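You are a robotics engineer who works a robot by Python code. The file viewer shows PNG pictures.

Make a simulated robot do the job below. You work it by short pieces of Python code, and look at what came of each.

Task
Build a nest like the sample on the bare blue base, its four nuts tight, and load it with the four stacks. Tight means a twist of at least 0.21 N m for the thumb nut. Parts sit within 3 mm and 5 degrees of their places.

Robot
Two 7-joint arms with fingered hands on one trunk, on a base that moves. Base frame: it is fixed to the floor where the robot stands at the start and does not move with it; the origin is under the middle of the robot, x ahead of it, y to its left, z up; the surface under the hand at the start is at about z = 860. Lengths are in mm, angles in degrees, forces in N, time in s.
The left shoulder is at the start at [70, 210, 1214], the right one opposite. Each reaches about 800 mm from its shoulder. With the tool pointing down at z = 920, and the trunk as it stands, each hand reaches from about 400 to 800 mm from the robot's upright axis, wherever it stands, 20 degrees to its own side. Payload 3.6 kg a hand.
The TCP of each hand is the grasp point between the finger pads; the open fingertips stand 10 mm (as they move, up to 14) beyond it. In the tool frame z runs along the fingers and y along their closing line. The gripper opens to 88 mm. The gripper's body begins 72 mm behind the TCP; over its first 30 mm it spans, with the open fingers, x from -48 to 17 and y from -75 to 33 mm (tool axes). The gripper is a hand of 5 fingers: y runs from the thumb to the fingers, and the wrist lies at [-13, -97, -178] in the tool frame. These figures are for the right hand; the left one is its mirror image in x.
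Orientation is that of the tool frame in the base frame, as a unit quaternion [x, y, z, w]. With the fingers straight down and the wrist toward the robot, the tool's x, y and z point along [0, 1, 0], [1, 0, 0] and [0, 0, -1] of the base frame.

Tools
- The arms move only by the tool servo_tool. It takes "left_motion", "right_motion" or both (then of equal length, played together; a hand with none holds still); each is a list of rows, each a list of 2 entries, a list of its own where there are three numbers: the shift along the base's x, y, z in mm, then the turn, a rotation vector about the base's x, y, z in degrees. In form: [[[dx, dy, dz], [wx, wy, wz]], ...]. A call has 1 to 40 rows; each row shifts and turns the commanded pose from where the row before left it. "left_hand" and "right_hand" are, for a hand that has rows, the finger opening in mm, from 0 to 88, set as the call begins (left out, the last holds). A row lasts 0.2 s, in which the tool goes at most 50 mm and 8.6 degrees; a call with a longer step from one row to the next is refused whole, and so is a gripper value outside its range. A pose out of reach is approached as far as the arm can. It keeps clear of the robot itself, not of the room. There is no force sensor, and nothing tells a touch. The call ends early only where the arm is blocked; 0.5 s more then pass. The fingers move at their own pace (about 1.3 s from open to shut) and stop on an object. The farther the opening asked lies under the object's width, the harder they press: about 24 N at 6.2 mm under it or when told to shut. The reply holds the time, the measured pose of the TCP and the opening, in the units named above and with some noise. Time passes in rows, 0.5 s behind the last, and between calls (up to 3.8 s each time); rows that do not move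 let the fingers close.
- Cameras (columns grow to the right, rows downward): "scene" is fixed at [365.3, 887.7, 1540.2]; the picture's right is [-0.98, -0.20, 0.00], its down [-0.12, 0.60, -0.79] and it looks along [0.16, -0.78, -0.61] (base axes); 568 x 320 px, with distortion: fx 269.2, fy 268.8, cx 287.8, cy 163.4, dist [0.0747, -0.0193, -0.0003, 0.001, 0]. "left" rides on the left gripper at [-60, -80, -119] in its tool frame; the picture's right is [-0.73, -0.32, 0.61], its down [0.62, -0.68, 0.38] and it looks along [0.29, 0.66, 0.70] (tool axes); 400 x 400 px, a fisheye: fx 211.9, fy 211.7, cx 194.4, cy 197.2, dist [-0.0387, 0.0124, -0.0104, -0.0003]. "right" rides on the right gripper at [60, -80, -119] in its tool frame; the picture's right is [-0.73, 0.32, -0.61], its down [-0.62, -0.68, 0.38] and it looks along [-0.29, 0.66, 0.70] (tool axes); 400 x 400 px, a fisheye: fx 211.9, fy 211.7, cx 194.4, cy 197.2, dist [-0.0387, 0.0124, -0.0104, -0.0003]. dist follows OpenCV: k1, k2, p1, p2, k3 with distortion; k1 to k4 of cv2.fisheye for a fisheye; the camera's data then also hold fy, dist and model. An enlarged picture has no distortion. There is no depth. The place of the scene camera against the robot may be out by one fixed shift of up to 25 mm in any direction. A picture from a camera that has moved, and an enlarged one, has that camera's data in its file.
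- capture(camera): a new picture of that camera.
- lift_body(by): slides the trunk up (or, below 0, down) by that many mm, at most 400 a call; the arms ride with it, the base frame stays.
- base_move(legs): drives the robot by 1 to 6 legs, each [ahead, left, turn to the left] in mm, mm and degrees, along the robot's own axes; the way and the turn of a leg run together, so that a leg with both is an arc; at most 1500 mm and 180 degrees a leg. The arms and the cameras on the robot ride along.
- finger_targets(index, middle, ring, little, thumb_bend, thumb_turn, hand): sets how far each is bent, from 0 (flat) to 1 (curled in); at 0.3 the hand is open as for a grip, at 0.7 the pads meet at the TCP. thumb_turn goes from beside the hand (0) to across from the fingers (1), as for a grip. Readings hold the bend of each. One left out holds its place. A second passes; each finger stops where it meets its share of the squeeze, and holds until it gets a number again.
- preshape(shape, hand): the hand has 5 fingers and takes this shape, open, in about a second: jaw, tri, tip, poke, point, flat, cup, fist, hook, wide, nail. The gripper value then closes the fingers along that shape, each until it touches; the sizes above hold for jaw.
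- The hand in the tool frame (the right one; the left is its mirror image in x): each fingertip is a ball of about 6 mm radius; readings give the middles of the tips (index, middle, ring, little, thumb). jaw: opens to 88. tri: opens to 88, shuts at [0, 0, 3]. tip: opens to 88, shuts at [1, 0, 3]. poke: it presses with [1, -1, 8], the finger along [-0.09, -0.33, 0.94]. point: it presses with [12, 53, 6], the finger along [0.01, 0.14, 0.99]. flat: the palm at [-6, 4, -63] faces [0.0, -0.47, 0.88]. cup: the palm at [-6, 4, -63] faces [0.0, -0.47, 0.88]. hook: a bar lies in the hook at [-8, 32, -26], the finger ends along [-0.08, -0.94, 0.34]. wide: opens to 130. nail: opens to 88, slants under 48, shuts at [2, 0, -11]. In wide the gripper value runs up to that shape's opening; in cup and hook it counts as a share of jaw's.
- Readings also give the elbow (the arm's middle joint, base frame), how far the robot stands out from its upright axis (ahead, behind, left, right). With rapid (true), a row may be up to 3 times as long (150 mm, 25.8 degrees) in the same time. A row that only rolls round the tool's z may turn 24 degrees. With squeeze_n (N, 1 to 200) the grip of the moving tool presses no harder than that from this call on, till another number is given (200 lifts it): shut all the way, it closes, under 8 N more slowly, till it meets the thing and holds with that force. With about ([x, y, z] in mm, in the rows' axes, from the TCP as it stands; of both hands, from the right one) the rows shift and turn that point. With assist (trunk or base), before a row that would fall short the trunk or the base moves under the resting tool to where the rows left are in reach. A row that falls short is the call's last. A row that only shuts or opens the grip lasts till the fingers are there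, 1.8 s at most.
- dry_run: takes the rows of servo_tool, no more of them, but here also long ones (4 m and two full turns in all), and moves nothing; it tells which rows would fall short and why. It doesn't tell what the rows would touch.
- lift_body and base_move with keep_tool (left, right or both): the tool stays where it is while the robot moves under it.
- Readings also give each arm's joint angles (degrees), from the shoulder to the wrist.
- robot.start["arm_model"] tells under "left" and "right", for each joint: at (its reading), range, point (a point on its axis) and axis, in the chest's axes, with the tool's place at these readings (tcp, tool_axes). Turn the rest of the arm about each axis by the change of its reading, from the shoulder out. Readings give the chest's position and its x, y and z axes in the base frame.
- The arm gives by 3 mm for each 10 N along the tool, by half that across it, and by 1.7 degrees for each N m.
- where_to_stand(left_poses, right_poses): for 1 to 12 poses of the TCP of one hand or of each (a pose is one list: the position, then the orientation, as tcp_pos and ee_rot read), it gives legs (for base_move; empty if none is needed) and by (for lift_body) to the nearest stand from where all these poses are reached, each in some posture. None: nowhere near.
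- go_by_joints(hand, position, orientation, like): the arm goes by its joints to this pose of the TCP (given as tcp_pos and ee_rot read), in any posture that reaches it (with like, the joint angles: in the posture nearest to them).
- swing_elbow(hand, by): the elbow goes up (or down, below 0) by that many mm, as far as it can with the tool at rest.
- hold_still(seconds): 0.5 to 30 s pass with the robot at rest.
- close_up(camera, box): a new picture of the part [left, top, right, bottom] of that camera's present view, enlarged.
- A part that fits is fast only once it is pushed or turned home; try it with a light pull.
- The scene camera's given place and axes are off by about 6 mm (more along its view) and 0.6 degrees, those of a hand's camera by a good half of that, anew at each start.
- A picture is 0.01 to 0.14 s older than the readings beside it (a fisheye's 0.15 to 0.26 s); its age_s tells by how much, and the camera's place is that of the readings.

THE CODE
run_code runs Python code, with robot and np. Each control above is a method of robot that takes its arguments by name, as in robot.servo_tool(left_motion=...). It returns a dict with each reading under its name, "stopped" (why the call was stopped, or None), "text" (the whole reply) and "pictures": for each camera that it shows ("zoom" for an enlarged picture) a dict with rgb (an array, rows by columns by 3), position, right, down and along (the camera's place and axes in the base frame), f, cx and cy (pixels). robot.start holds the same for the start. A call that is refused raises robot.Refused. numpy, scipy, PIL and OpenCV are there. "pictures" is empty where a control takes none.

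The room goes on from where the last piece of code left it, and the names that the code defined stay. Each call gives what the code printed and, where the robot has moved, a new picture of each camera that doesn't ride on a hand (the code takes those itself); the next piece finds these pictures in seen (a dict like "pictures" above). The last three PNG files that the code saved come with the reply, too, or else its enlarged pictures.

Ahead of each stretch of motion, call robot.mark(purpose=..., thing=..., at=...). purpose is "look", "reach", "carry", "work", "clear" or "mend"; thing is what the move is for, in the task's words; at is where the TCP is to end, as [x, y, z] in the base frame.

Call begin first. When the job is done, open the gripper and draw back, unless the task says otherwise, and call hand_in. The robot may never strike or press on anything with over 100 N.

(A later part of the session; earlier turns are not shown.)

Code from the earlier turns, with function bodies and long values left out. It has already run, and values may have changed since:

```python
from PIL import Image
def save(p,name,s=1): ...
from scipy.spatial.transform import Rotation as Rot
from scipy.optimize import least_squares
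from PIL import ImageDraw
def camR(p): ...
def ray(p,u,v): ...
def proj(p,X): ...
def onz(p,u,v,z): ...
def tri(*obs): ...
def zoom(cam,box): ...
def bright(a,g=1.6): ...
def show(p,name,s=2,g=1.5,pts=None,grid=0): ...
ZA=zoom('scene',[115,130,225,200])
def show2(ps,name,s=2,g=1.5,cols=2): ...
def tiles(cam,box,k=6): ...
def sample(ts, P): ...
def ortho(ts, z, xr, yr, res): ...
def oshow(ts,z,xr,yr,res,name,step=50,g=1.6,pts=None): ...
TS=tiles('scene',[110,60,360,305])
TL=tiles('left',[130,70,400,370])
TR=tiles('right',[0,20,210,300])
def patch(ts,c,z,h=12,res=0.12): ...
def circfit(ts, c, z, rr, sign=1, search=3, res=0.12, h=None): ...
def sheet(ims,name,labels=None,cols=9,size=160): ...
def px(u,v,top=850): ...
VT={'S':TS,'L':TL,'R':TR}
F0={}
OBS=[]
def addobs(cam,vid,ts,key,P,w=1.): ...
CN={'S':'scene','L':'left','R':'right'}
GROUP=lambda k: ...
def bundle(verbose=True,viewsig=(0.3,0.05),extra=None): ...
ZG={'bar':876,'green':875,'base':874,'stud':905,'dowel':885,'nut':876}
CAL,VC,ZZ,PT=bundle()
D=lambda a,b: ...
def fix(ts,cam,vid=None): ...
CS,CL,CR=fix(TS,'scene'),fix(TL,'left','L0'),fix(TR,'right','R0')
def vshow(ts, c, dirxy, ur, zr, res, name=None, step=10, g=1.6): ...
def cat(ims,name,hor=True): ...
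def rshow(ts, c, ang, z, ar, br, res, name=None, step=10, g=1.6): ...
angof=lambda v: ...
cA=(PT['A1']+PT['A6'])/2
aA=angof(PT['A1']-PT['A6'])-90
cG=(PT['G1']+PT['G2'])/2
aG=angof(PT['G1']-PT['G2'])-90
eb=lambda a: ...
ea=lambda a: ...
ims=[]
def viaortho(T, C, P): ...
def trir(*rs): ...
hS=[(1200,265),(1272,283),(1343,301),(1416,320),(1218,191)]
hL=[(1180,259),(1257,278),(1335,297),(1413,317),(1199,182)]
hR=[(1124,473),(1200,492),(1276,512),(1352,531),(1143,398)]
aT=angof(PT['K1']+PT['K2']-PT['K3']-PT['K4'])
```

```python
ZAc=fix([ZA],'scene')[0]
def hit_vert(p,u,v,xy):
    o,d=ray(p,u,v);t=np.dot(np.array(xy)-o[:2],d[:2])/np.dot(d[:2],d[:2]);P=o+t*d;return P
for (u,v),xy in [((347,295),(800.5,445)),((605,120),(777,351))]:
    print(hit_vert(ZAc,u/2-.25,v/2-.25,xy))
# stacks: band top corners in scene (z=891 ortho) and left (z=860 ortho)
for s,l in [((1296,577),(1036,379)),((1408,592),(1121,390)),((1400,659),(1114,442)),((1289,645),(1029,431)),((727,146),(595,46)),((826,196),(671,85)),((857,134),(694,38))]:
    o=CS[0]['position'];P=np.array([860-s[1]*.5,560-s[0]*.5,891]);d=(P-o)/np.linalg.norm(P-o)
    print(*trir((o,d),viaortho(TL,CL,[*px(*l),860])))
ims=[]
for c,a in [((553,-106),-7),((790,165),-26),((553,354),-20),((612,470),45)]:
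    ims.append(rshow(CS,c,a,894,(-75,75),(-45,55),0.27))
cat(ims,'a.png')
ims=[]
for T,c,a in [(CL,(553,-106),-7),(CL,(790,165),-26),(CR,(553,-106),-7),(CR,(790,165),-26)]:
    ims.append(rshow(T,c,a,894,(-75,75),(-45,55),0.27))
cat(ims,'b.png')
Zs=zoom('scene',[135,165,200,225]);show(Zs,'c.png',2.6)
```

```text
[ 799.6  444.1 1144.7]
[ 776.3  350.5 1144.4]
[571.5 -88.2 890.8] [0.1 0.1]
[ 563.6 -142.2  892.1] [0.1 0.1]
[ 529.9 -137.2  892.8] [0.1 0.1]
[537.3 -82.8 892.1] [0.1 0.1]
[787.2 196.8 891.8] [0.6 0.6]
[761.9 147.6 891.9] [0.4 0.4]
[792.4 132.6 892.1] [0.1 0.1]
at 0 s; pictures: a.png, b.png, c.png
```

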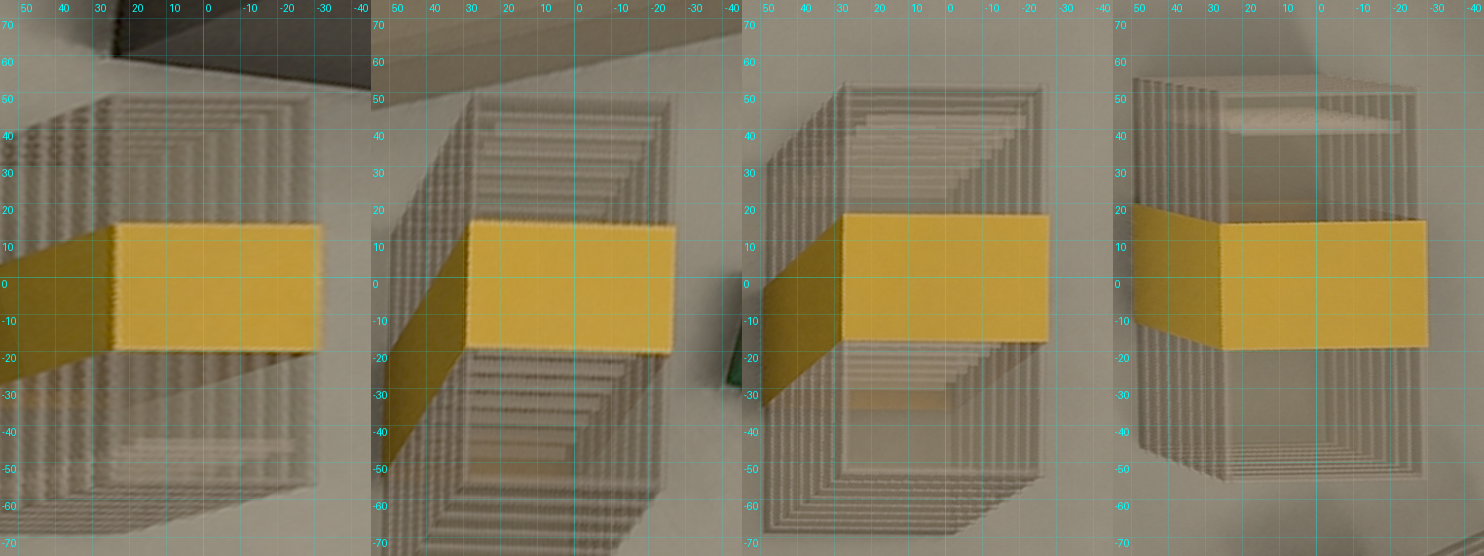

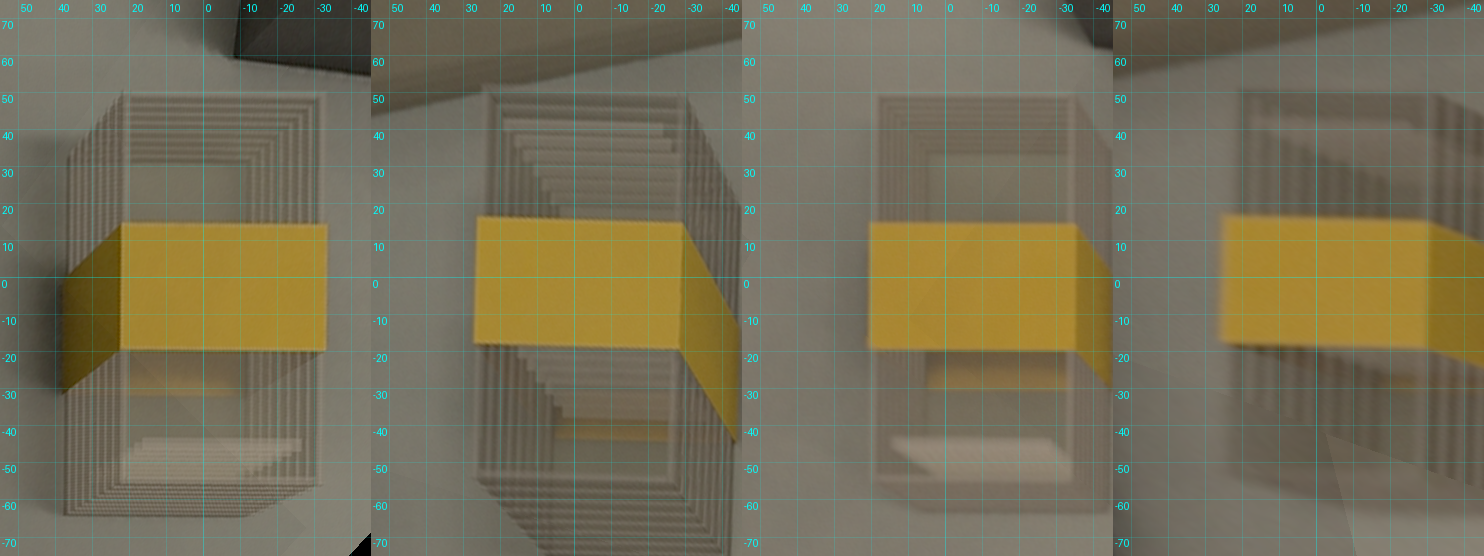

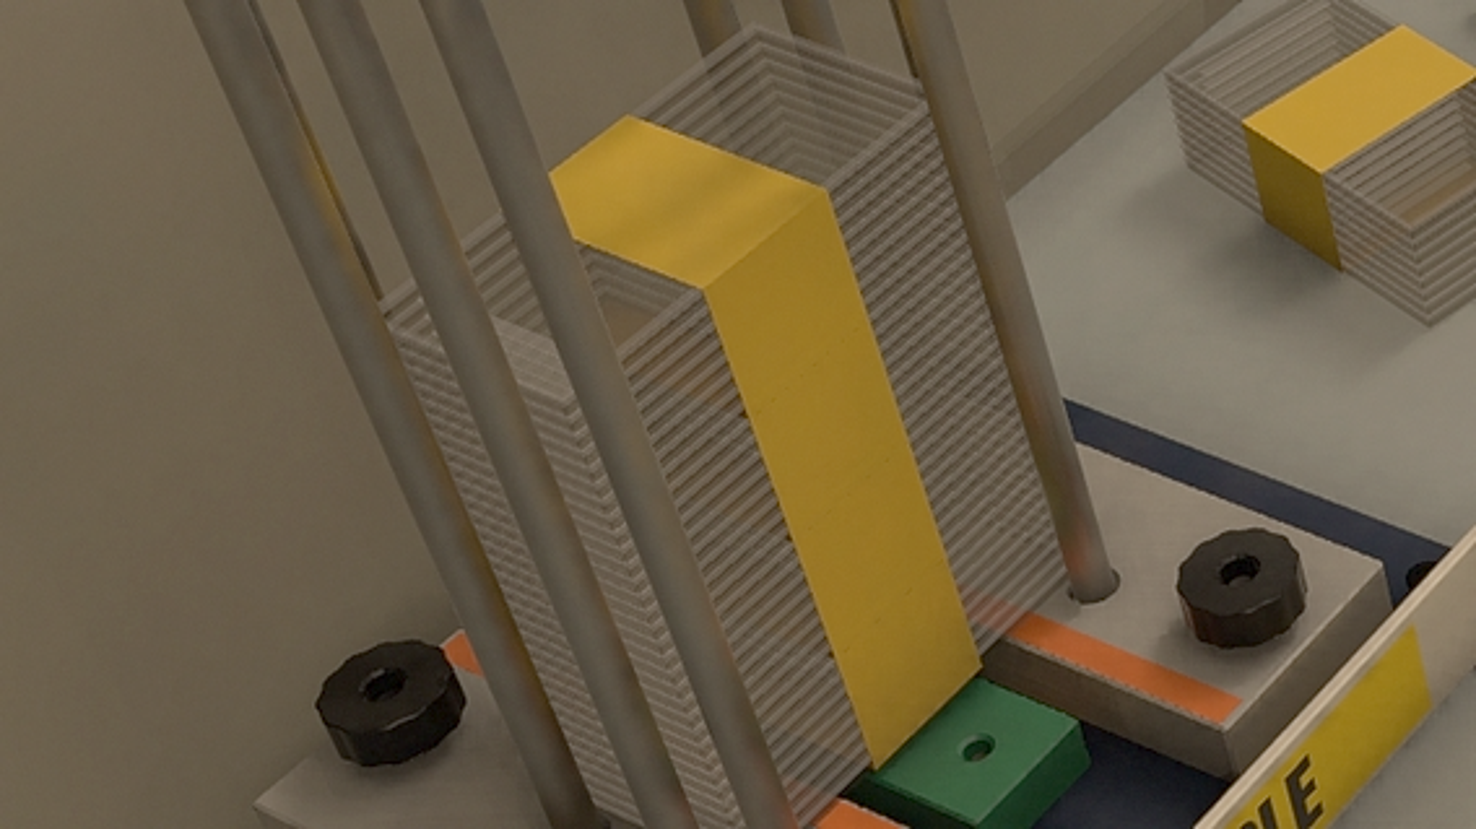

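```python
AM=robot.start['arm_model']
def rodm(a,t):
    K=np.array([[0,-a[2],a[1]],[a[2],0,-a[0]],[-a[1],a[0],0]]);return np.eye(3)+np.sin(t)*K+(1-np.cos(t))*K@K
ARM={h:dict(at=np.array(AM[h]['at']),rng=np.array(AM[h]['range']),p=np.array(AM[h]['point']),a=np.array(AM[h]['axis'])/np.linalg.norm(AM[h]['axis'],axis=1)[:,None],tcp=np.array(AM[h]['tcp']),R=np.array(AM[h]['tool_axes']).T) for h in('left','right')}
def fk(h,q,full=False):
    m=ARM[h];R=np.eye(3);t=np.zeros(3);ps=[];ax=[]
    for i in range(7):
        ps.append(R@m['p'][i]+t);ax.append(R@m['a'][i])
        Ri=rodm(m['a'][i],np.radians(q[i]-m['at'][i]));t=t+R@(m['p'][i]-Ri@m['p'][i]);R=R@Ri
    P=R@m['tcp']+t;RT=R@m['R']
    return (P,RT,np.array(ps),np.array(ax)) if full else (P,RT)
def toolR(yaw,tilt=0,roll=0):
    # yaw: heading of tool y. tilt>0: wrist lowered (about tool x)
    R0=np.array([[0,1,0],[1,0,0],[0,0,-1.]]).T
    return Rot.from_euler('z',yaw,degrees=True).as_matrix()@Rot.from_euler('y',-tilt,degrees=True).as_matrix()@Rot.from_euler('x',roll,degrees=True).as_matrix()@R0
def ik(h,P,R,q0,stand=(3,-1,0,1214.2),it=80,margin=2):
    Rz=Rot.from_euler('z',stand[2],degrees=True).as_matrix();P=Rz.T@(np.array(P)-[stand[0],stand[1],stand[3]]);R=Rz.T@R
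    m=ARM[h];q=np.array(q0,float);lo,hi=m['rng'][:,0]+margin,m['rng'][:,1]-margin
    for k in range(it):
        p,r,ps,ax=fk(h,q,True);e=np.r_[P-p,200*Rot.from_matrix(R@r.T).as_rotvec()]
        if np.linalg.norm(e)<.3:break
        J=np.vstack([np.cross(ax,p-ps).T,200*ax.T]);w=np.ones(7)
        for _ in range(3):
            Jw=J*w;dq=w*(Jw.T@np.linalg.solve(Jw@Jw.T+100*np.eye(6),e));dq=np.degrees(dq)
            bad=((q<=lo+1e-6)&(dq<0))|((q>=hi-1e-6)&(dq>0))
            if not bad.any():break
            w[bad]=0
        dq*=min(1,15/max(1e-9,np.abs(dq).max()));q=np.clip(q+dq,lo,hi)
    return q,np.linalg.norm(e),Rz@ps[3]+[stand[0],stand[1],stand[3]]
Q=lambda R:Rot.from_matrix(R).as_quat().tolist()
pose=lambda p,yaw,tilt=0:[*map(float,p),*Q(toolR(yaw,tilt))]
Lp=[pose((745,45,865),-41),pose((476,134,885),-104),pose((639,128,868),-12),pose((462,80,890),-104)]
Rp=[pose((366,-124,868),-8),pose((489,188,890),76)]
for a,b in [(Lp,None),(None,Rp),(Lp,Rp)]:
    kw={}
    if a:kw['left_poses']=a
    if b:kw['right_poses']=b
    print(robot.where_to_stand(**kw)['text'])
Zb=zoom('scene',[290,150,470,320]);show(Zb,'a.png',2.2,g=2.2)
Zh=zoom('scene',[260,35,370,135]);show(Zh,'b.png',2.5,g=2.2)
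```

```text
legs: [[150.0, 0.0, 0.0]]
by: -100.0
legs: [[0.0, 75.0, 0.0]]
by: 0.0
legs: [[225.0, 0.0, 0.0]]
by: 100.0
at 0 s; pictures: scene, a.png, b.png
```

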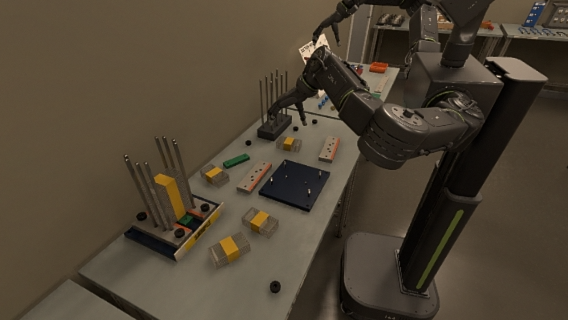

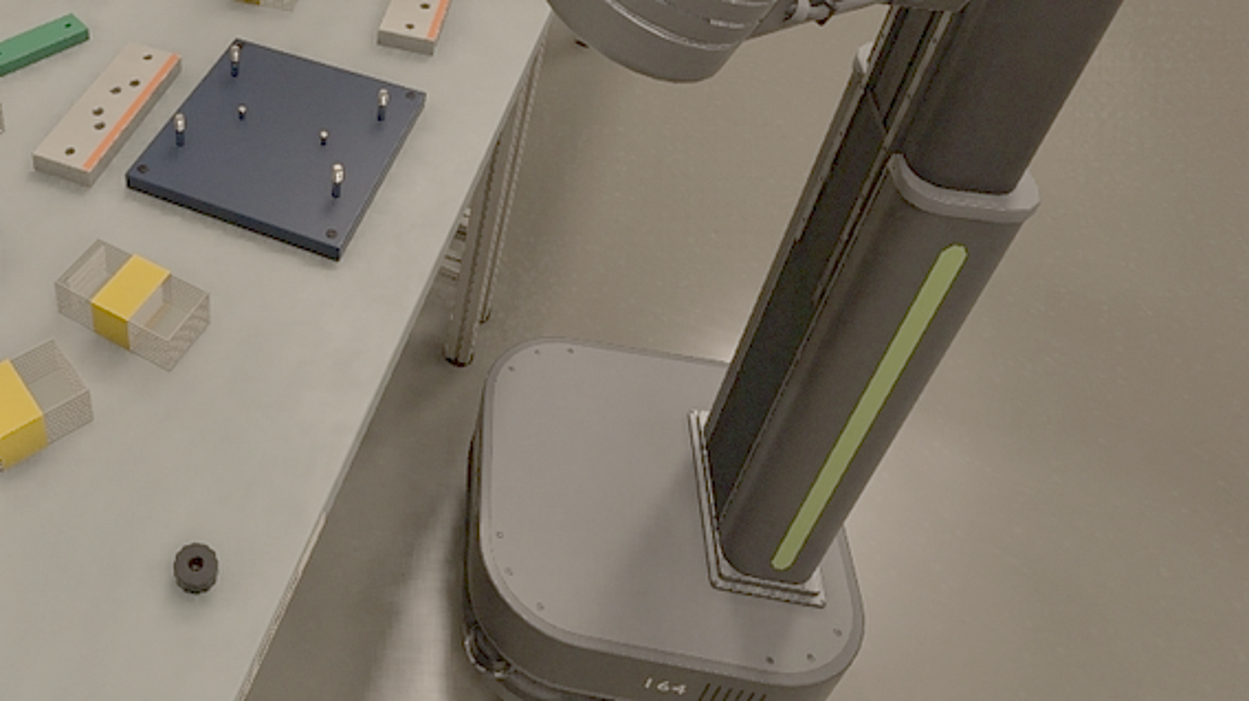

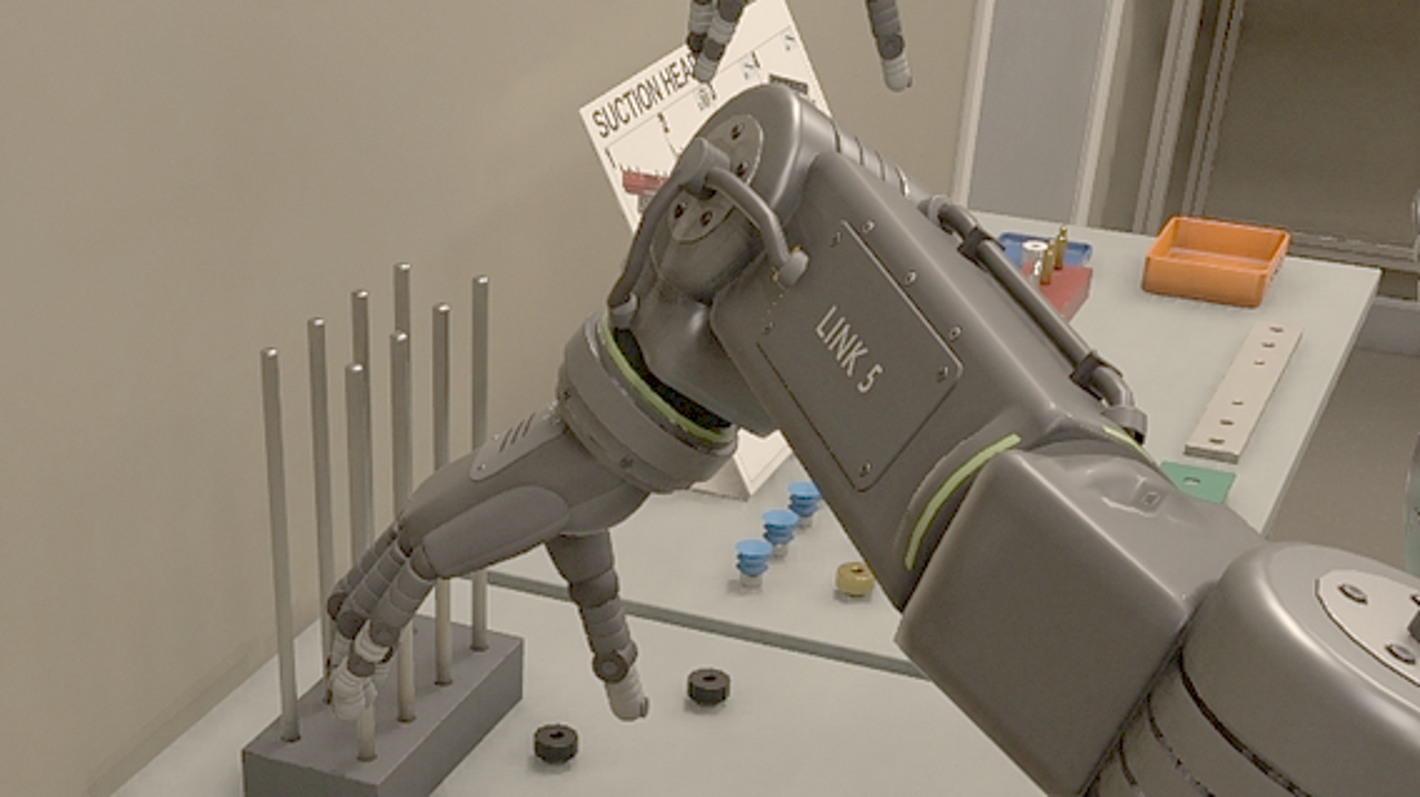

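```python
Zbc=fix([Zb],'scene')[0]
for (u,v,z) in [(458,358,0),(484,318,0),(484,440,250),(482,500,250),(570,340,250),(690,412,250)]: print(onz(Zbc,u/2.2,v/2.2,z))
def rodv(a,t):
    K=np.array([[0,-a[2],a[1]],[a[2],0,-a[0]],[-a[1],a[0],0]]);return np.eye(3)+np.sin(t)[...,None,None]*K+(1-np.cos(t))[...,None,None]*(K@K)
def sub1(a,u,v):
    up=u-(u@a)[...,None]*a;vp=v-(v@a)[...,None]*a
    return np.arctan2(np.cross(up,vp)@a,(up*vp).sum(-1))
def dec3(a1,a2,a3,R,sg):
    # R = rot(a1)rot(a2)rot(a3)
    v=R@a3;A=a1@a3-(a1@a2)*(a2@a3);B=a1@np.cross(a2,a3);C=v@a1-(a1@a2)*(a2@a3)
    t2=np.arctan2(B,A)+sg*np.arccos(np.clip(C/np.hypot(A,B),-1,1));R2=rodv(a2,t2)
    t1=sub1(a1,R2@a3,v);R12=rodv(a1,t1)@R2;R3=np.swapaxes(R12,-1,-2)@R
    t3=sub1(a3,np.broadcast_to(a2,v.shape),R3@a2);return np.stack([t1,t2,t3],-1)
for h,m in ARM.items():
    m['S']=m['p'][1];m['W']=m['p'][5];m['wt']=m['R'].T@(m['W']-m['tcp'])
    m['q4']=np.arange(2,144.01,.25);Wq=m['p'][3]+rodv(m['a'][3],np.radians(m['q4']-m['at'][3]))@(m['W']-m['p'][3]);m['d']=np.linalg.norm(Wq-m['S'],axis=1)
    i=m['d'].argmax();m['q4']=m['q4'][i:];m['d']=m['d'][i:];print(h,m['wt'],m['d'][0],m['d'][-1],m['q4'][0])
PSI=np.radians(np.arange(0,360,4.))
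def aik(h,P,R,stand):
    m=ARM[h];Rz=rodm(np.array([0,0,1.]),np.radians(stand[2]));P=Rz.T@(np.array(P)-[stand[0],stand[1],stand[3]]);R=Rz.T@R
    W=P+R@m['wt'];v=W-m['S'];d=np.linalg.norm(v)
    if d>m['d'][0] or d<m['d'][-1]: return None
    q4=np.interp(-d,-m['d'],m['q4']);R4=rodm(m['a'][3],np.radians(q4-m['at'][3]));w0=m['p'][3]+R4@(m['W']-m['p'][3])-m['S'];w0/=np.linalg.norm(w0);v/=d
    ax=np.cross(w0,v);R0=rodm(ax/np.linalg.norm(ax),np.arctan2(np.linalg.norm(ax),w0@v));RS=rodv(v,PSI)@R0
    E=m['S']+RS@(m['p'][3]-m['S']);RW=np.swapaxes(RS@R4,-1,-2)@(R@m['R'].T);out=[]
    for s1 in(1,-1):
        a=dec3(*m['a'][:3],RS,s1)
        for s2 in(1,-1):
            b=dec3(*m['a'][4:],RW,s2);q=np.degrees(np.c_[a,np.zeros(len(a)),b])+m['at'];q[:,3]=q4
            mid=m['rng'].mean(1);q=(q-mid+180)%360-180+mid;out.append(q)
    q=np.vstack(out);mg=np.minimum(q-m['rng'][:,0],m['rng'][:,1]-q).min(1);E=np.vstack([E]*4)
    sgn=1 if h=='left' else -1
    mg=np.minimum(mg,(m['d'][0]-d)/1.5);mg=np.where((sgn*E[:,1]<170)&(E[:,0]<230),-50,mg)
    return q,mg,E@Rz.T+[stand[0],stand[1],stand[3]]
def marg(h,p,yaw,stand,tilt=0,full=False):
    r=aik(h,p,toolR(yaw,tilt),stand)
    if r is None: return (-99,None,None) if full else -99
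    i=r[1].argmax();return (r[1][i],r[0][i],r[2][i]) if full else r[1][i]
print(marg('left',(498.8,177.7,1154),0,(3,-1,0,1214),full=True))
JOBS=[('left',(745,45,865),-41),('left',(476,134,885),-104),('left',(639,128,868),-12),('left',(462,80,890),-104),('right',(366,-124,868),-8),('right',(489,188,890),76),('right',(738,-94,865),0),('left',(458,544,865),0),('right',(463,-360,865),0)]
for st in [(3,-1,0,1214),(3,-1,0,1100),(60,0,0,1100),(100,0,0,1100),(100,0,0,1214),(150,0,0,1214),(100,100,-14,1150),(100,200,-14,1150),(60,100,0,1100),(100,100,0,1150),(100,50,0,1150)]:
    print(st,[int(marg(*j,st)) for j in JOBS])
```

```text
[ 239.  -345.4    0. ]
[ 199.1 -439.8    0. ]
[218.1 -19.5 250. ]
[217.7  67.8 250. ]
[ 103.2 -208.7  250. ]
[ -52.  -118.3  250. ]
left [  12.6  -96.9 -177.8] 600.883852068262 240.61007451406064 11.0
right [ -12.7  -96.9 -177.8] 600.7858012626405 240.58909755135912 11.25
(np.float64(17.547048604648182), array([ 138.4,   48.6, -124.9,  119.4,  -96.5,   63.5, -110. ]), array([ 229.4,  424. , 1368.5]))
(3, -1, 0, 1214) [-99, 31, 40, 34, 2, 21, -99, 57, 30]
(3, -1, 0, 1100) [-99, 25, 33, 28, -99, 23, 11, 46, 22]
(60, 0, 0, 1100) [25, 27, 30, 29, -99, 26, 30, 41, 11]
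(100, 0, 0, 1100) [40, 23, 28, 20, -99, 26, 28, 35, 4]
(100, 0, 0, 1214) [34, 30, 31, 27, -99, 26, 32, 44, 14]
(150, 0, 0, 1214) [44, 19, 26, 16, -99, 26, 28, 39, 8]
(100, 100, -14, 1150) [40, 15, 22, 16, -99, 28, 36, 17, 29]
(100, 200, -14, 1150) [35, 23, 21, 27, -99, 33, 37, 1, 46]
(60, 100, 0, 1100) [8, 34, 28, 35, -99, 37, 33, 22, 26]
(100, 100, 0, 1150) [28, 27, 26, 28, -99, 30, 34, 19, 23]
(100, 50, 0, 1150) [37, 25, 27, 24, -99, 35, 31, 28, 15]
at 0 s; pictures: none, as the robot has not moved
```

```python
J1=[('left',(745,45,865),-41),('left',(476,134,885),-104),('right',(639,128,868),-12),('right',(489,188,890),76),('left',(366,-124,868),-8),('left',(462,80,890),-104),('left',(639,128,868),-12),('left',(489,188,890),76)]
J2=[('right',(738,-94,865),10),('right',(546,-268,865),10),('right',(463,-360,865),10),('left',(458,544,865),0)]
J3=[('right',(692,-186,1160),-14),('right',(605,-320,1160),-14),('right',(520,190,1170),20),('right',(430,100,1170),20),('right',(550,-112,880),83),('right',(476,134,915),-14),('right',(476,134,1190),-14)]
J4=[('left',(790,165,880),-117),('left',(553,352,880),-110),('left',(612,470,880),-45),('left',(476,134,915),-14),('left',(476,134,1190),-14)]
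def yrange(h,p,st,mm=8):
    ys=np.arange(-180,181,10);ok=[y for y in ys if marg(h,p,y,st)>mm];return (int(min(ok)),int(max(ok)),len(ok)) if ok else None
for st in [(100,50,0,1214),(100,50,0,1160),(80,50,0,1130),(100,100,-14,1214),(100,120,-14,1160),(80,100,-7,1160),(100,100,0,1160)]:
    print(st,*[[int(marg(*j,st)) for j in J] for J in(J1,J2,J3,J4)])
    print('    ',[(h[0],k,yrange(h,(*PT[k][:2],910),st)) for h in('left','right') for k in('T1','T2','T3','T4')])
```

```text
(100, 50, 0, 1214) [27, 30, 15, 34, -4, 29, 29, 4] [40, 26, 24, 34] [17, 25, 22, 14, 40, 7, 7] [-99, 17, 39, 5, 8]
     [('l', 'T1', (-150, 40, 20)), ('l', 'T2', (-160, 60, 23)), ('l', 'T3', (-180, 180, 15)), ('l', 'T4', (-180, 180, 20)), ('r', 'T1', (-10, 140, 16)), ('r', 'T2', (-40, 160, 21)), ('r', 'T3', (30, 170, 15)), ('r', 'T4', (-180, 180, 18))]
(100, 50, 0, 1160) [37, 26, 15, 34, -4, 25, 27, 6] [36, 21, 18, 29] [15, 21, 22, 17, 36, 8, 8] [-99, 13, 35, 0, 13]
     [('l', 'T1', (-150, 50, 21)), ('l', 'T2', (-160, 60, 23)), ('l', 'T3', (-180, 180, 11)), ('l', 'T4', (-180, 180, 22)), ('r', 'T1', (-10, 140, 16)), ('r', 'T2', (-50, 160, 22)), ('r', 'T3', (20, 170, 16)), ('r', 'T4', (-180, 180, 16))]
(80, 50, 0, 1130) [28, 29, 16, 35, -1, 28, 28, 6] [35, 23, 19, 30] [15, 18, 21, 16, 34, 10, 6] [-99, 10, 32, 3, 12]
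     [('l', 'T1', (-140, 50, 20)), ('l', 'T2', (-150, 60, 22)), ('l', 'T3', (-170, -90, 9)), ('l', 'T4', (-180, 180, 23)), ('r', 'T1', (-10, 130, 15)), ('r', 'T2', (-60, 150, 22)), ('r', 'T3', (20, 160, 15)), ('r', 'T4', (-180, 180, 16))]
(100, 100, -14, 1214) [44, 21, 11, 28, -3, 21, 24, 3] [29, 41, 38, 24] [23, 22, 19, 16, 36, 6, 12] [-99, 21, 50, -99, 3]
     [('l', 'T1', (-170, 0, 18)), ('l', 'T2', (-180, 180, 23)), ('l', 'T3', (-180, 180, 12)), ('l', 'T4', (-180, 180, 22)), ('r', 'T1', (0, 120, 13)), ('r', 'T2', (-40, 150, 20)), ('r', 'T3', (30, 150, 13)), ('r', 'T4', (-180, 180, 20))]
(100, 120, -14, 1160) [40, 17, 14, 31, -3, 18, 21, 4] [38, 38, 37, 15] [20, 18, 23, 20, 32, 9, 11] [-99, 23, 42, -99, 8]
     [('l', 'T1', (-160, 10, 18)), ('l', 'T2', (-170, 60, 24)), ('l', 'T3', (-180, 180, 14)), ('l', 'T4', (-180, 180, 21)), ('r', 'T1', (-10, 130, 15)), ('r', 'T2', (-50, 140, 20)), ('r', 'T3', (20, 160, 15)), ('r', 'T4', (-180, 180, 16))]
(80, 100, -7, 1160) [32, 26, 17, 35, -3, 26, 26, 6] [40, 35, 33, 21] [19, 19, 24, 21, 33, 11, 12] [-99, 16, 38, 3, 13]
     [('l', 'T1', (-150, 30, 19)), ('l', 'T2', (-160, 60, 23)), ('l', 'T3', (-180, 180, 12)), ('l', 'T4', (-180, 180, 25)), ('r', 'T1', (-20, 130, 16)), ('r', 'T2', (-50, 140, 20)), ('r', 'T3', (10, 160, 16)), ('r', 'T4', (-180, 180, 16))]
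(100, 100, 0, 1160) [27, 28, 17, 31, -8, 28, 26, 8] [37, 26, 27, 20] [15, 22, 24, 13, 34, 13, 9] [-99, 17, 39, 5, 16]
     [('l', 'T1', (-150, 60, 22)), ('l', 'T2', (-160, 40, 21)), ('l', 'T3', (-180, 180, 21)), ('l', 'T4', (-180, 180, 15)), ('r', 'T1', (-30, 150, 19)), ('r', 'T2', (-70, 160, 24)), ('r', 'T3', (-180, 180, 19)), ('r', 'T4', (-180, 180, 15))]
at 0 s; pictures: none, as the robot has not moved
```

```python
for st in [(3,-1,0),(50,0,0),(50,50,0),(50,100,0),(60,60,-14),(60,0,10),(60,50,10),(60,100,10)]:
    print(st)
    for z in (1100,1160,1214,1280,1350):
        s=(*st,z);print('   ',z,'B',[int(marg(h,(366,-124,868),y,s)) for h,y in(('right',-8),('right',172),('left',-8),('left',172))],'G',[int(marg(h,(745,45,865),y,s)) for h,y in(('left',-41),('right',-41))],
          'Bplace',[int(marg(h,p,y,s)) for h,p,y in(('right',(489,188,890),76),('right',(462,80,890),76),('left',(462,80,890),-104),('left',(489,188,890),-104))])
```

```text
(3, -1, 0)
    1100 B [-99, 9, 11, 0] G [-99, -99] Bplace [23, 40, 28, 19]
    1160 B [0, 12, 9, 1] G [-99, -99] Bplace [22, 41, 32, 23]
    1214 B [2, 13, 9, 1] G [-99, -99] Bplace [21, 42, 34, 26]
    1280 B [8, 15, 8, 0] G [-99, -99] Bplace [18, 40, 36, 29]
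    1350 B [20, 16, 10, -99] G [-99, -99] Bplace [11, 36, 38, 30]
(50, 0, 0)
    1100 B [-99, 13, 7, 5] G [18, -99] Bplace [25, 32, 31, 22]
    1160 B [-99, 15, 5, 6] G [12, -99] Bplace [25, 35, 34, 25]
    1214 B [-2, 17, 4, 6] G [3, -99] Bplace [24, 39, 36, 29]
    1280 B [10, 18, 3, 4] G [-99, -99] Bplace [22, 42, 39, 33]
    1350 B [22, 19, 5, 0] G [-99, -99] Bplace [18, 40, 40, 35]
(50, 50, 0)
    1100 B [-99, 9, 2, -1] G [11, -99] Bplace [34, 27, 34, 26]
    1160 B [-99, 12, 1, -1] G [5, -99] Bplace [34, 29, 35, 30]
    1214 B [-99, 13, 0, -1] G [-99, -99] Bplace [33, 34, 37, 33]
    1280 B [8, 15, 1, -4] G [-99, -99] Bplace [32, 41, 39, 35]
    1350 B [22, 18, 3, -99] G [-99, -99] Bplace [28, 48, 42, 37]
(50, 100, 0)
    1100 B [-99, 9, -3, -11] G [2, 8] Bplace [39, 23, 37, 30]
    1160 B [-99, 7, -4, -12] G [-99, 2] Bplace [42, 26, 37, 32]
    1214 B [-99, 11, -3, -16] G [-99, -99] Bplace [41, 30, 39, 34]
    1280 B [8, 14, -1, -99] G [-99, -99] Bplace [40, 37, 41, 37]
    1350 B [21, 18, 1, -99] G [-99, -99] Bplace [37, 48, 41, 38]
(60, 60, -14)
    1100 B [-99, 10, 7, 11] G [40, -99] Bplace [19, 37, 19, 24]
    1160 B [-99, 11, 5, 12] G [43, -99] Bplace [18, 38, 22, 26]
    1214 B [3, 12, 3, 13] G [35, -99] Bplace [18, 38, 26, 31]
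    1280 B [11, 13, 2, 11] G [19, -99] Bplace [16, 37, 34, 38]
    1350 B [24, 15, 4, 7] G [-99, -99] Bplace [12, 34, 45, 44]
(60, 0, 10)
    1100 B [-99, 12, 2, -3] G [-99, 8] Bplace [37, 21, 32, 23]
    1160 B [-99, 15, 0, -3] G [-99, 5] Bplace [37, 24, 33, 25]
    1214 B [-99, 17, 0, -3] G [-99, -99] Bplace [37, 28, 35, 28]
    1280 B [5, 20, 1, -5] G [-99, -99] Bplace [36, 36, 36, 30]
    1350 B [19, 22, 4, -99] G [-99, -99] Bplace [32, 47, 38, 32]
(60, 50, 10)
    1100 B [-99, 14, -3, -11] G [-99, 11] Bplace [35, 16, 34, 26]
    1160 B [-99, 9, -4, -12] G [-99, 13] Bplace [37, 19, 36, 29]
    1214 B [-99, 13, -3, -14] G [-99, 12] Bplace [40, 23, 37, 31]
    1280 B [3, 17, -2, -99] G [-99, -99] Bplace [42, 31, 38, 33]
    1350 B [17, 21, 2, -99] G [-99, -99] Bplace [42, 42, 38, 34]
(60, 100, 10)
    1100 B [-99, 14, -9, -50] G [-99, 11] Bplace [28, 12, 35, 30]
    1160 B [-99, 15, -9, -99] G [-99, 14] Bplace [30, 15, 37, 32]
    1214 B [-99, 9, -7, -99] G [-99, 16] Bplace [34, 19, 36, 33]
    1280 B [3, 15, -4, -99] G [-99, 9] Bplace [42, 27, 35, 35]
    1350 B [17, 20, -7, -99] G [-99, -99] Bplace [47, 39, 32, 36]
at 0 s; pictures: none, as the robot has not moved
```

```python
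ST=dict(robot.start)
def upd(r):
    global ST
    for k,v in r.items():
        if k not in('pictures',): ST[k]=v
    if r.get('stopped'): print('STOPPED:',r['stopped'])
    return r
def meas(h): return np.array(ST[h+'_tcp_pos'],float),Rot.from_quat(ST[h+'_ee_rot']).as_matrix()
def ypr(R):
    R0=toolR(0);e=Rot.from_matrix(R@R0.T).as_euler('ZYX',degrees=True);return np.array([e[0],-e[1],e[2]])
def stat(h):
    p,R=meas(h);print(h,'t',ST['time'],'tcp',p,'ypr',ypr(R),'cmd',CMD[h][0],ypr(CMD[h][1]),'gap',ST[h+'_finger_gap'],'q',ST[h+'_joint angles'],'elb',ST[h+'_elbow'])
CMD={}
def sync(*hs):
    for h in hs or('left','right'): CMD[h]=meas(h)
def stand(): return (ST['chest position'][0],ST['chest position'][1],angof(ST['chest axes'][0]),ST['chest position'][2])
robot.mark(purpose='reach',thing='green block',at=[745,45,875])
r=upd(robot.base_move(legs=[[45,65,-13.8]]));print(r['text']);sync()
```

```text
time: 1.7
left_tcp_pos: [582.6, 112.2, 1153.2]
left_ee_rot: [0.786, 0.618, -0.002, -0.001]
left_finger_gap: 87.6
left_shape: jaw
left_bend: [0.3, 0.3, 0.3, 0.3, 0.3, 0.97]
left_fingertips: [[-4.9, 48.6, 1.5], [8.7, 50.6, 3.4], [22.8, 50.3, 0.5], [36.0, 48.2, -16.4], [-0.6, -49.8, 0.8]]
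left_joint angles: [113.0, 54.3, -93.9, 119.6, 75.2, -80.9, 66.9]
left_elbow: [411.6, 426.9, 1291.0]
right_tcp_pos: [399.9, -359.0, 1254.3]
right_ee_rot: [0.787, 0.618, 0.0, -0.001]
right_finger_gap: 87.6
right_shape: jaw
right_bend: [0.3, 0.3, 0.3, 0.3, 0.3, 0.97]
right_fingertips: [[5.1, 48.9, 2.6], [-8.9, 49.6, 2.9], [-23.3, 50.1, 0.3], [-36.6, 48.3, -16.1], [-0.4, -49.7, 1.2]]
right_joint angles: [6.3, 121.9, 18.1, 116.1, 109.2, -64.4, 35.2]
right_elbow: [16.2, -415.6, 1385.7]
trunk travel left (down, up): [-750.0, 190.0]
robot x, y, heading: [50.6, 60.0, -13.9]
stands out: [565.0, 267.0, 506.0, 544.0]
chest position: [56.5, 57.5, 1213.5]
chest axes: [[0.9711, -0.2387, -0.003], [0.2387, 0.9711, -0.0003], [0.0029, -0.0004, 1.0]]
at 2 s; pictures: scene
```

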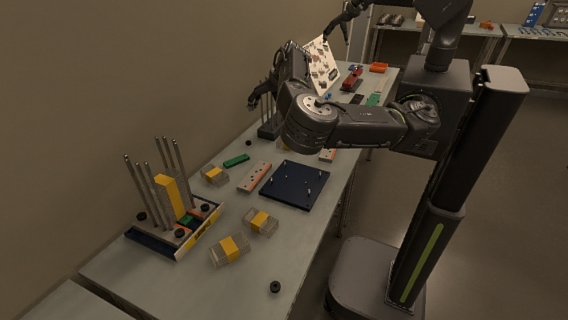

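```python
NV=[0]
def grab(cam,pts,k=6,pad=9):
    # zoom tiles that cover the given 3D points; returns raw tiles and the full picture
    full=robot.capture(camera=cam)['pictures'][cam];fc=fix([full],cam)[0]
    W,H=(568,320) if cam=='scene' else (400,400);w,h=int(np.ceil(W/k)),int(np.ceil(H/k))
    uv=proj(fc,pts);ok=(uv[:,0]>3)&(uv[:,0]<W-3)&(uv[:,1]>3)&(uv[:,1]<H-3)
    if cam!='scene': ok&=np.hypot(uv[:,0]-194.4,uv[:,1]-197.2)<215
    todo=[u for u in uv[ok]];out=[]
    while todo:
        u0=todo[0];grp=[u0];rest=[]
        for u in sorted(todo[1:],key=lambda u:np.linalg.norm(u-u0)):
            g=np.array(grp+[u]);s=g.max(0)-g.min(0)
            if s[0]<=w-2*pad-8 and s[1]<=h-2*pad-8: grp.append(u)
            else: rest.append(u)
        g=np.array(grp);c=(g.max(0)+g.min(0))/2;x=int(np.clip(c[0]-w/2,0,W-w));y=int(np.clip(c[1]-h/2,0,H-h))
        try: out.append(zoom(cam,[x,y,x+w,y+h]))
        except robot.Refused as e: print('ref',e)
        todo=rest
    return out+[full],ok
RR2={'A':(3.8,5.6),'B':(3.8,5.6),'G':(2.6,3.6),'K':(4.4,5.4),'T':(2.9,3.5),'D':(1.7,3.2),'N':(3.5,5.4)}
VIEWS={}
def view(cam,keys,name='a.png',search=2.5,k=6):
    NV[0]+=1;vid=cam[0].upper()+str(NV[0]);raw,ok=grab(cam,[PT[q] for q in keys],k);C=fix(raw,cam);ims=[];lab=[];found={}
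    for q,o in zip(keys,ok):
        if not o: continue
        P,r,s,im=circfit(C,PT[q],PT[q][2],RR2[q[0]],sign=-1 if q[0] in 'TD' else 1,search=search)
        found[q]=P;ims.append(im);lab.append('%s r%.1f d%.1f,%.1f'%(q,r,*(P-PT[q])[:2]))
    VIEWS[vid]=dict(cam=cam,raw=raw,C=C,found=found,tool=meas(cam) if cam!='scene' else None)
    if ims: sheet(ims,name,lab,cols=8,size=150)
    print(vid,list(found));return vid
def accept(vid,skip=(),weak=()):
    V=VIEWS[vid];t=V['raw'][0];c=V['C'][0];R=camR(t);u,_,vt=np.linalg.svd(R);R=u@vt
    for q,P in V['found'].items():
        if q in skip: continue
        d=camR(c)@(P-c['position']);OBS.append((V['cam'],vid,np.array(t['position'],float),R,d/np.linalg.norm(d),q,.35 if q in weak else(.5 if q[0]=='N' else 1.)))
vL=view('left',list(PT),'a.png');vR=view('right',list(PT),'b.png')
cat([Image.fromarray(bright(VIEWS[v]['raw'][-1]['rgb'])).resize((700,700),Image.BICUBIC) for v in(vL,vR)],'c.png')
```

```text
L1 ['A1', 'A2', 'A3', 'A4', 'A5', 'A6', 'D1', 'D2', 'G1', 'G2', 'K1', 'K2', 'K3', 'N2', 'N3', 'T1', 'T2', 'T3', 'T4']
R2 ['A6', 'B4', 'B5', 'B6', 'G1', 'G2', 'N2', 'N3', 'N4']
at 2 s; pictures: a.png, b.png, c.png
```

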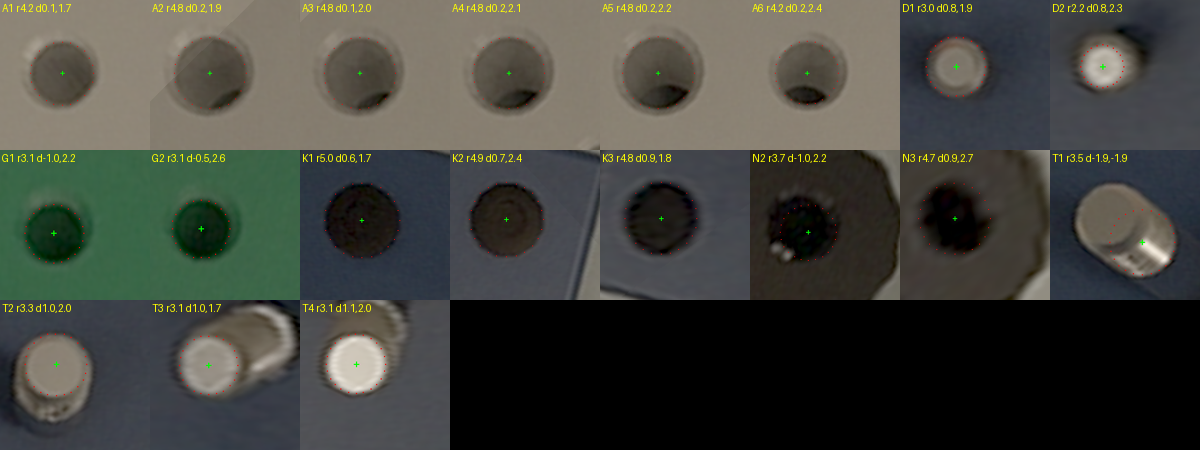

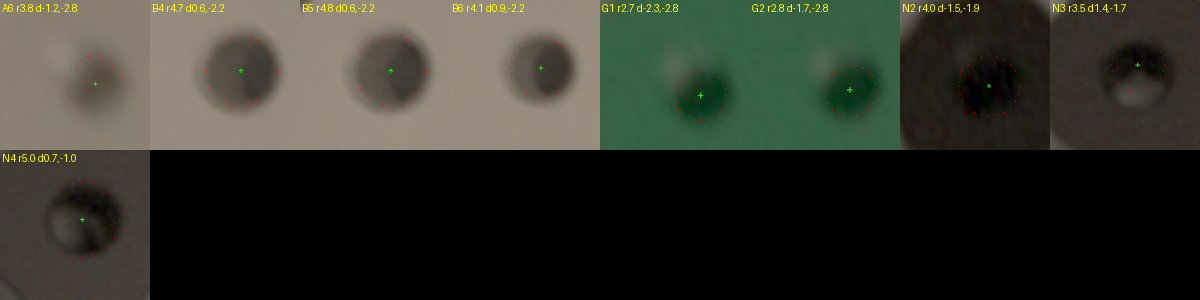

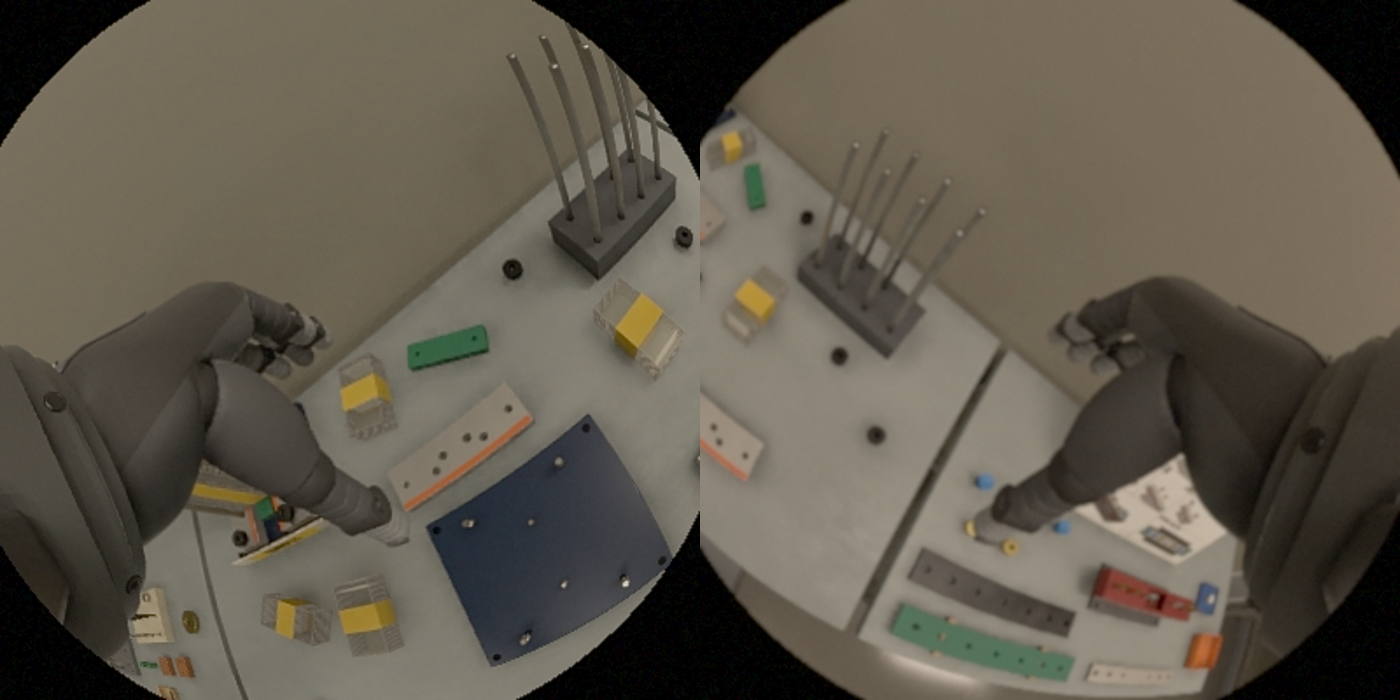

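```python
ps=[]
for i in range(4):
    r=upd(robot.hold_still(seconds=0.5));f=robot.capture(camera='left');c=f['pictures']['left'];ps.append(c)
    print(r['time'],f.get('time'),r['left_tcp_pos'],r['left_ee_rot'],r['left_joint angles'],c['position'],np.array(c['along']).tolist(),r['robot x, y, heading'],r['chest position'])
print(VIEWS[vL]['raw'][0]['position'],VIEWS[vL]['raw'][0]['along'].tolist())
vL2=view('left',list(PT),'a.png')
```

```text
2.2 None [581.1, 111.0, 1153.4] [0.786, 0.618, -0.001, 0.0] [113.0, 54.3, -93.9, 119.6, 75.2, -80.9, 66.9] [ 487.3   72.1 1272.7] [0.7048, 0.1261, -0.6981] [50.6, 60.0, -13.9] [55.5, 57.0, 1215.0]
2.7 None [580.7, 110.9, 1153.6] [0.786, 0.618, -0.001, 0.0] [113.0, 54.3, -93.9, 119.7, 75.2, -80.9, 66.9] [ 486.9   72.1 1272.8] [0.7051, 0.126, -0.6978] [50.6, 60.1, -13.9] [55.3, 57.0, 1215.0]
3.2 None [580.7, 110.9, 1153.5] [0.786, 0.618, -0.001, 0.0] [113.0, 54.3, -93.9, 119.7, 75.2, -80.9, 66.9] [ 486.9   72.1 1272.8] [0.7051, 0.126, -0.6979] [50.6, 60.1, -13.9] [55.3, 57.0, 1215.0]
3.7 None [580.8, 110.9, 1153.5] [0.786, 0.618, -0.001, 0.0] [113.0, 54.3, -93.9, 119.7, 75.2, -80.9, 66.9] [ 487.    72.1 1272.8] [0.705, 0.126, -0.6979] [50.6, 60.0, -13.9] [55.4, 56.9, 1215.0]
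[ 489.3   71.9 1272.4] [0.7031, 0.1259, -0.6999]
L3 ['A1', 'A2', 'A3', 'A4', 'A5', 'A6', 'D1', 'D2', 'G1', 'G2', 'K1', 'K2', 'K3', 'N2', 'N3', 'T1', 'T2', 'T3', 'T4']
at 4 s; pictures: scene, a.png
```

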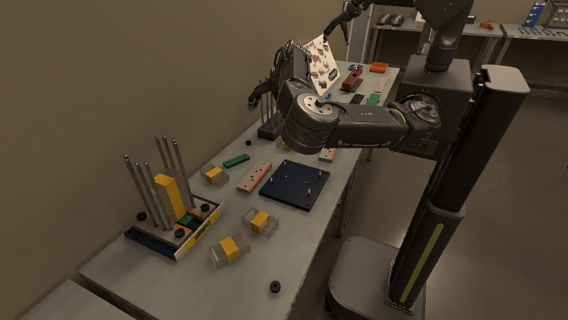

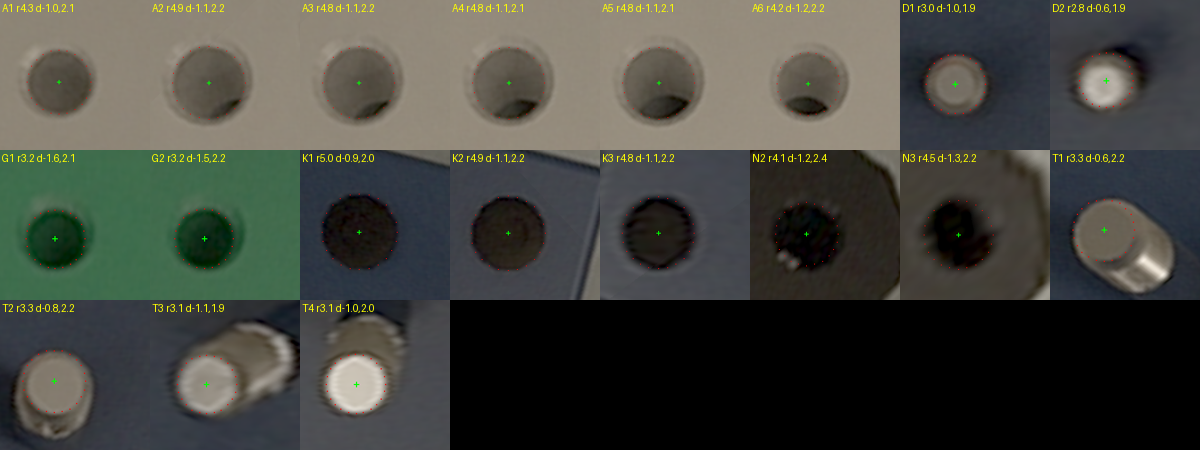

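```python
sync()
vR2=view('right',['A6','B4','B5','B6','G1','G2','N2','N3','N4'],'b.png',search=3.5)
```

```text
R4 ['A6', 'B4', 'B5', 'B6', 'G1', 'G2', 'N2', 'N3', 'N4']
at 4 s; pictures: b.png
```

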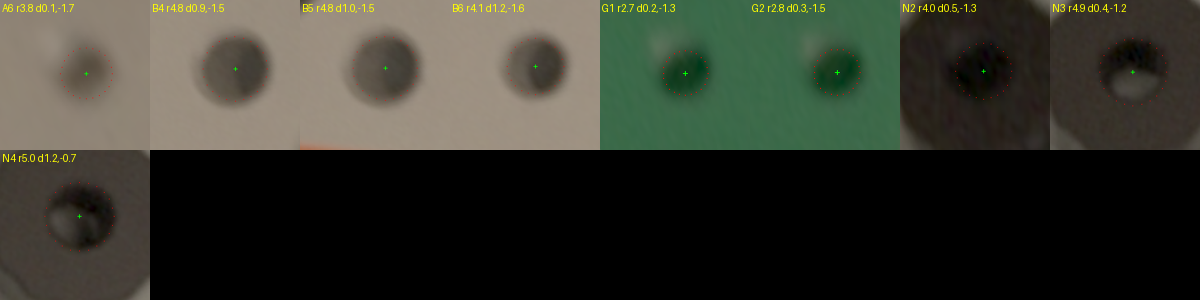

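```python
accept(vL2,weak=('D2',));accept(vR2,weak=('A6',))
CAL,VC,ZZ,PT=bundle(viewsig=(0.5,0.06))
from scipy.spatial.transform import Slerp
def plan(start,wps,v=36,w=7.,blend=1.5,n=None,ramp=1.5):
    # start,(pos,R) list -> list of poses, one per row; corners rounded, eased ends
    P=[np.array(start[0],float)];R=[start[1]];T=[0.]
    for wp in wps:
        p,r=np.array(wp[0],float),wp[1];vv=wp[2] if len(wp)>2 else v
        a=np.degrees(Rot.from_matrix(r@R[-1].T).magnitude());T.append(T[-1]+max(np.linalg.norm(p-P[-1])/vv,a/w,1e-3));P.append(p);R.append(r)
    P=np.array(P);T=np.array(T);qs=Rot.from_matrix(np.array(R));sl=Slerp(T,qs)
    win=min(blend,T[-1]);N=n or max(1,int(np.ceil(T[-1]+win)));k=(T[-1]+win)/N
    out=[]
    for i in range(1,N+1):
        ts=np.clip(i*k-np.linspace(0,win,9),0,T[-1])
        out.append((np.array([np.interp(ts,T,P[:,j]).mean() for j in range(3)]),sl(ts).mean().as_matrix()))
    out[-1]=(P[-1],R[-1]);return out
def torows(start,poses):
    rows=[];p0,R0=start
    for p,R in poses:
        rows.append([(p-p0).round(4).tolist(),np.degrees(Rot.from_matrix(R@R0.T).as_rotvec()).round(4).tolist()]);p0,R0=p,R
    return rows
def run(poses,grip=None,rest=0,**kw):
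    # poses: {hand:[poses]}
    n=max(len(p) for p in poses.values())+rest;poses={h:list(p)+[p[-1]]*(n-len(p)) for h,p in poses.items()}
    for i in range(0,n,40):
        a=dict(kw)
        for h,p in poses.items():
            a[h+'_motion']=torows(CMD[h],p[i:i+40])
            if grip and h in grip and i==0: a[h+'_hand']=float(grip[h])
        r=upd(robot.servo_tool(**a))
        for h,p in poses.items(): CMD[h]=p[i:i+40][-1]
        if r.get('stopped'):
            print(r['text'][:600]);sync(*poses);break
    return r
def dry(h,wps,**kw):
    ps=plan(CMD[h],wps,**kw)
    if len(ps)>40: ps=[ps[int(round(i))] for i in np.linspace(0,len(ps)-1,40)]
    r=robot.dry_run(**{h+'_motion':torows(CMD[h],ps)});print(len(ps),r['text']);return r
def go(h,wps,grip=None,rest=2,v=36,w=7.,blend=1.5,quiet=False,**kw):
    r=run({h:plan(CMD[h],wps,v,w,blend)},{h:grip} if grip is not None else None,rest,**kw)
    if not quiet: stat(h)
    return r
W=lambda p,yaw,v=None,tilt=0:(np.array(p,float),toolR(yaw,tilt))+((v,) if v else())
cG=(PT['G1']+PT['G2'])/2;aG=angof(PT['G1']-PT['G2'])-90;cB0=(PT['D1']+PT['D2'])/2;aT=angof(PT['D1']-PT['D2']);print(cG,aG,cB0,aT)
d=dry('left',[W((*cG[:2],940),aG),W((*cG[:2],872),aG),W((*cG[:2],950),aG),W((*cB0[:2],950),aT-90),W((*cB0[:2],888),aT-90)]);print(d.keys())
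```

```text
scene [4.33, -1.31, -15.82, 0.24, 0.25, -0.28] sd [3.73, 3.98, 7.55, 0.1, 0.15, 0.12]
left [0.29, -0.83, -0.36, 0.08, -0.14, 0.19] sd [1.87, 1.88, 1.86, 0.14, 0.14, 0.14]
right [-0.43, -0.59, 0.72, 0.01, -0.17, -0.06] sd [1.95, 1.86, 1.72, 0.15, 0.17, 0.15]
{'bar': np.float64(874.3), 'base': np.float64(873.7), 'dowel': np.float64(884.1), 'green': np.float64(870.5), 'nut': np.float64(872.0), 'stud': np.float64(905.8)} sdz 3.69
rms 0.22 [('L0', 'T1', np.float64(1.27)), ('S0', 'K2', np.float64(0.88)), ('L0', 'N3', np.float64(0.62)), ('S0', 'N4', np.float64(0.53)), ('S0', 'N2', np.float64(0.37)), ('S0', 'B6', np.float64(0.32))]
[746.2  45.7 870.5] -40.81308423482033 [476.3 134.2 884.1] -14.100612659778914
25 every row is in reach
left fingertips at the last pose, as now bent (base frame): [[458.0, 89.0, 886.0], [471.0, 84.0, 885.0], [485.0, 81.0, 888.0], [498.0, 80.0, 904.0], [487.0, 183.0, 887.0]]
dict_keys(['stopped', 'text', 'every row is in reach', 'left fingertips at the last pose, as now bent (base frame)', 'pictures'])
at 4 s; pictures: scene
```

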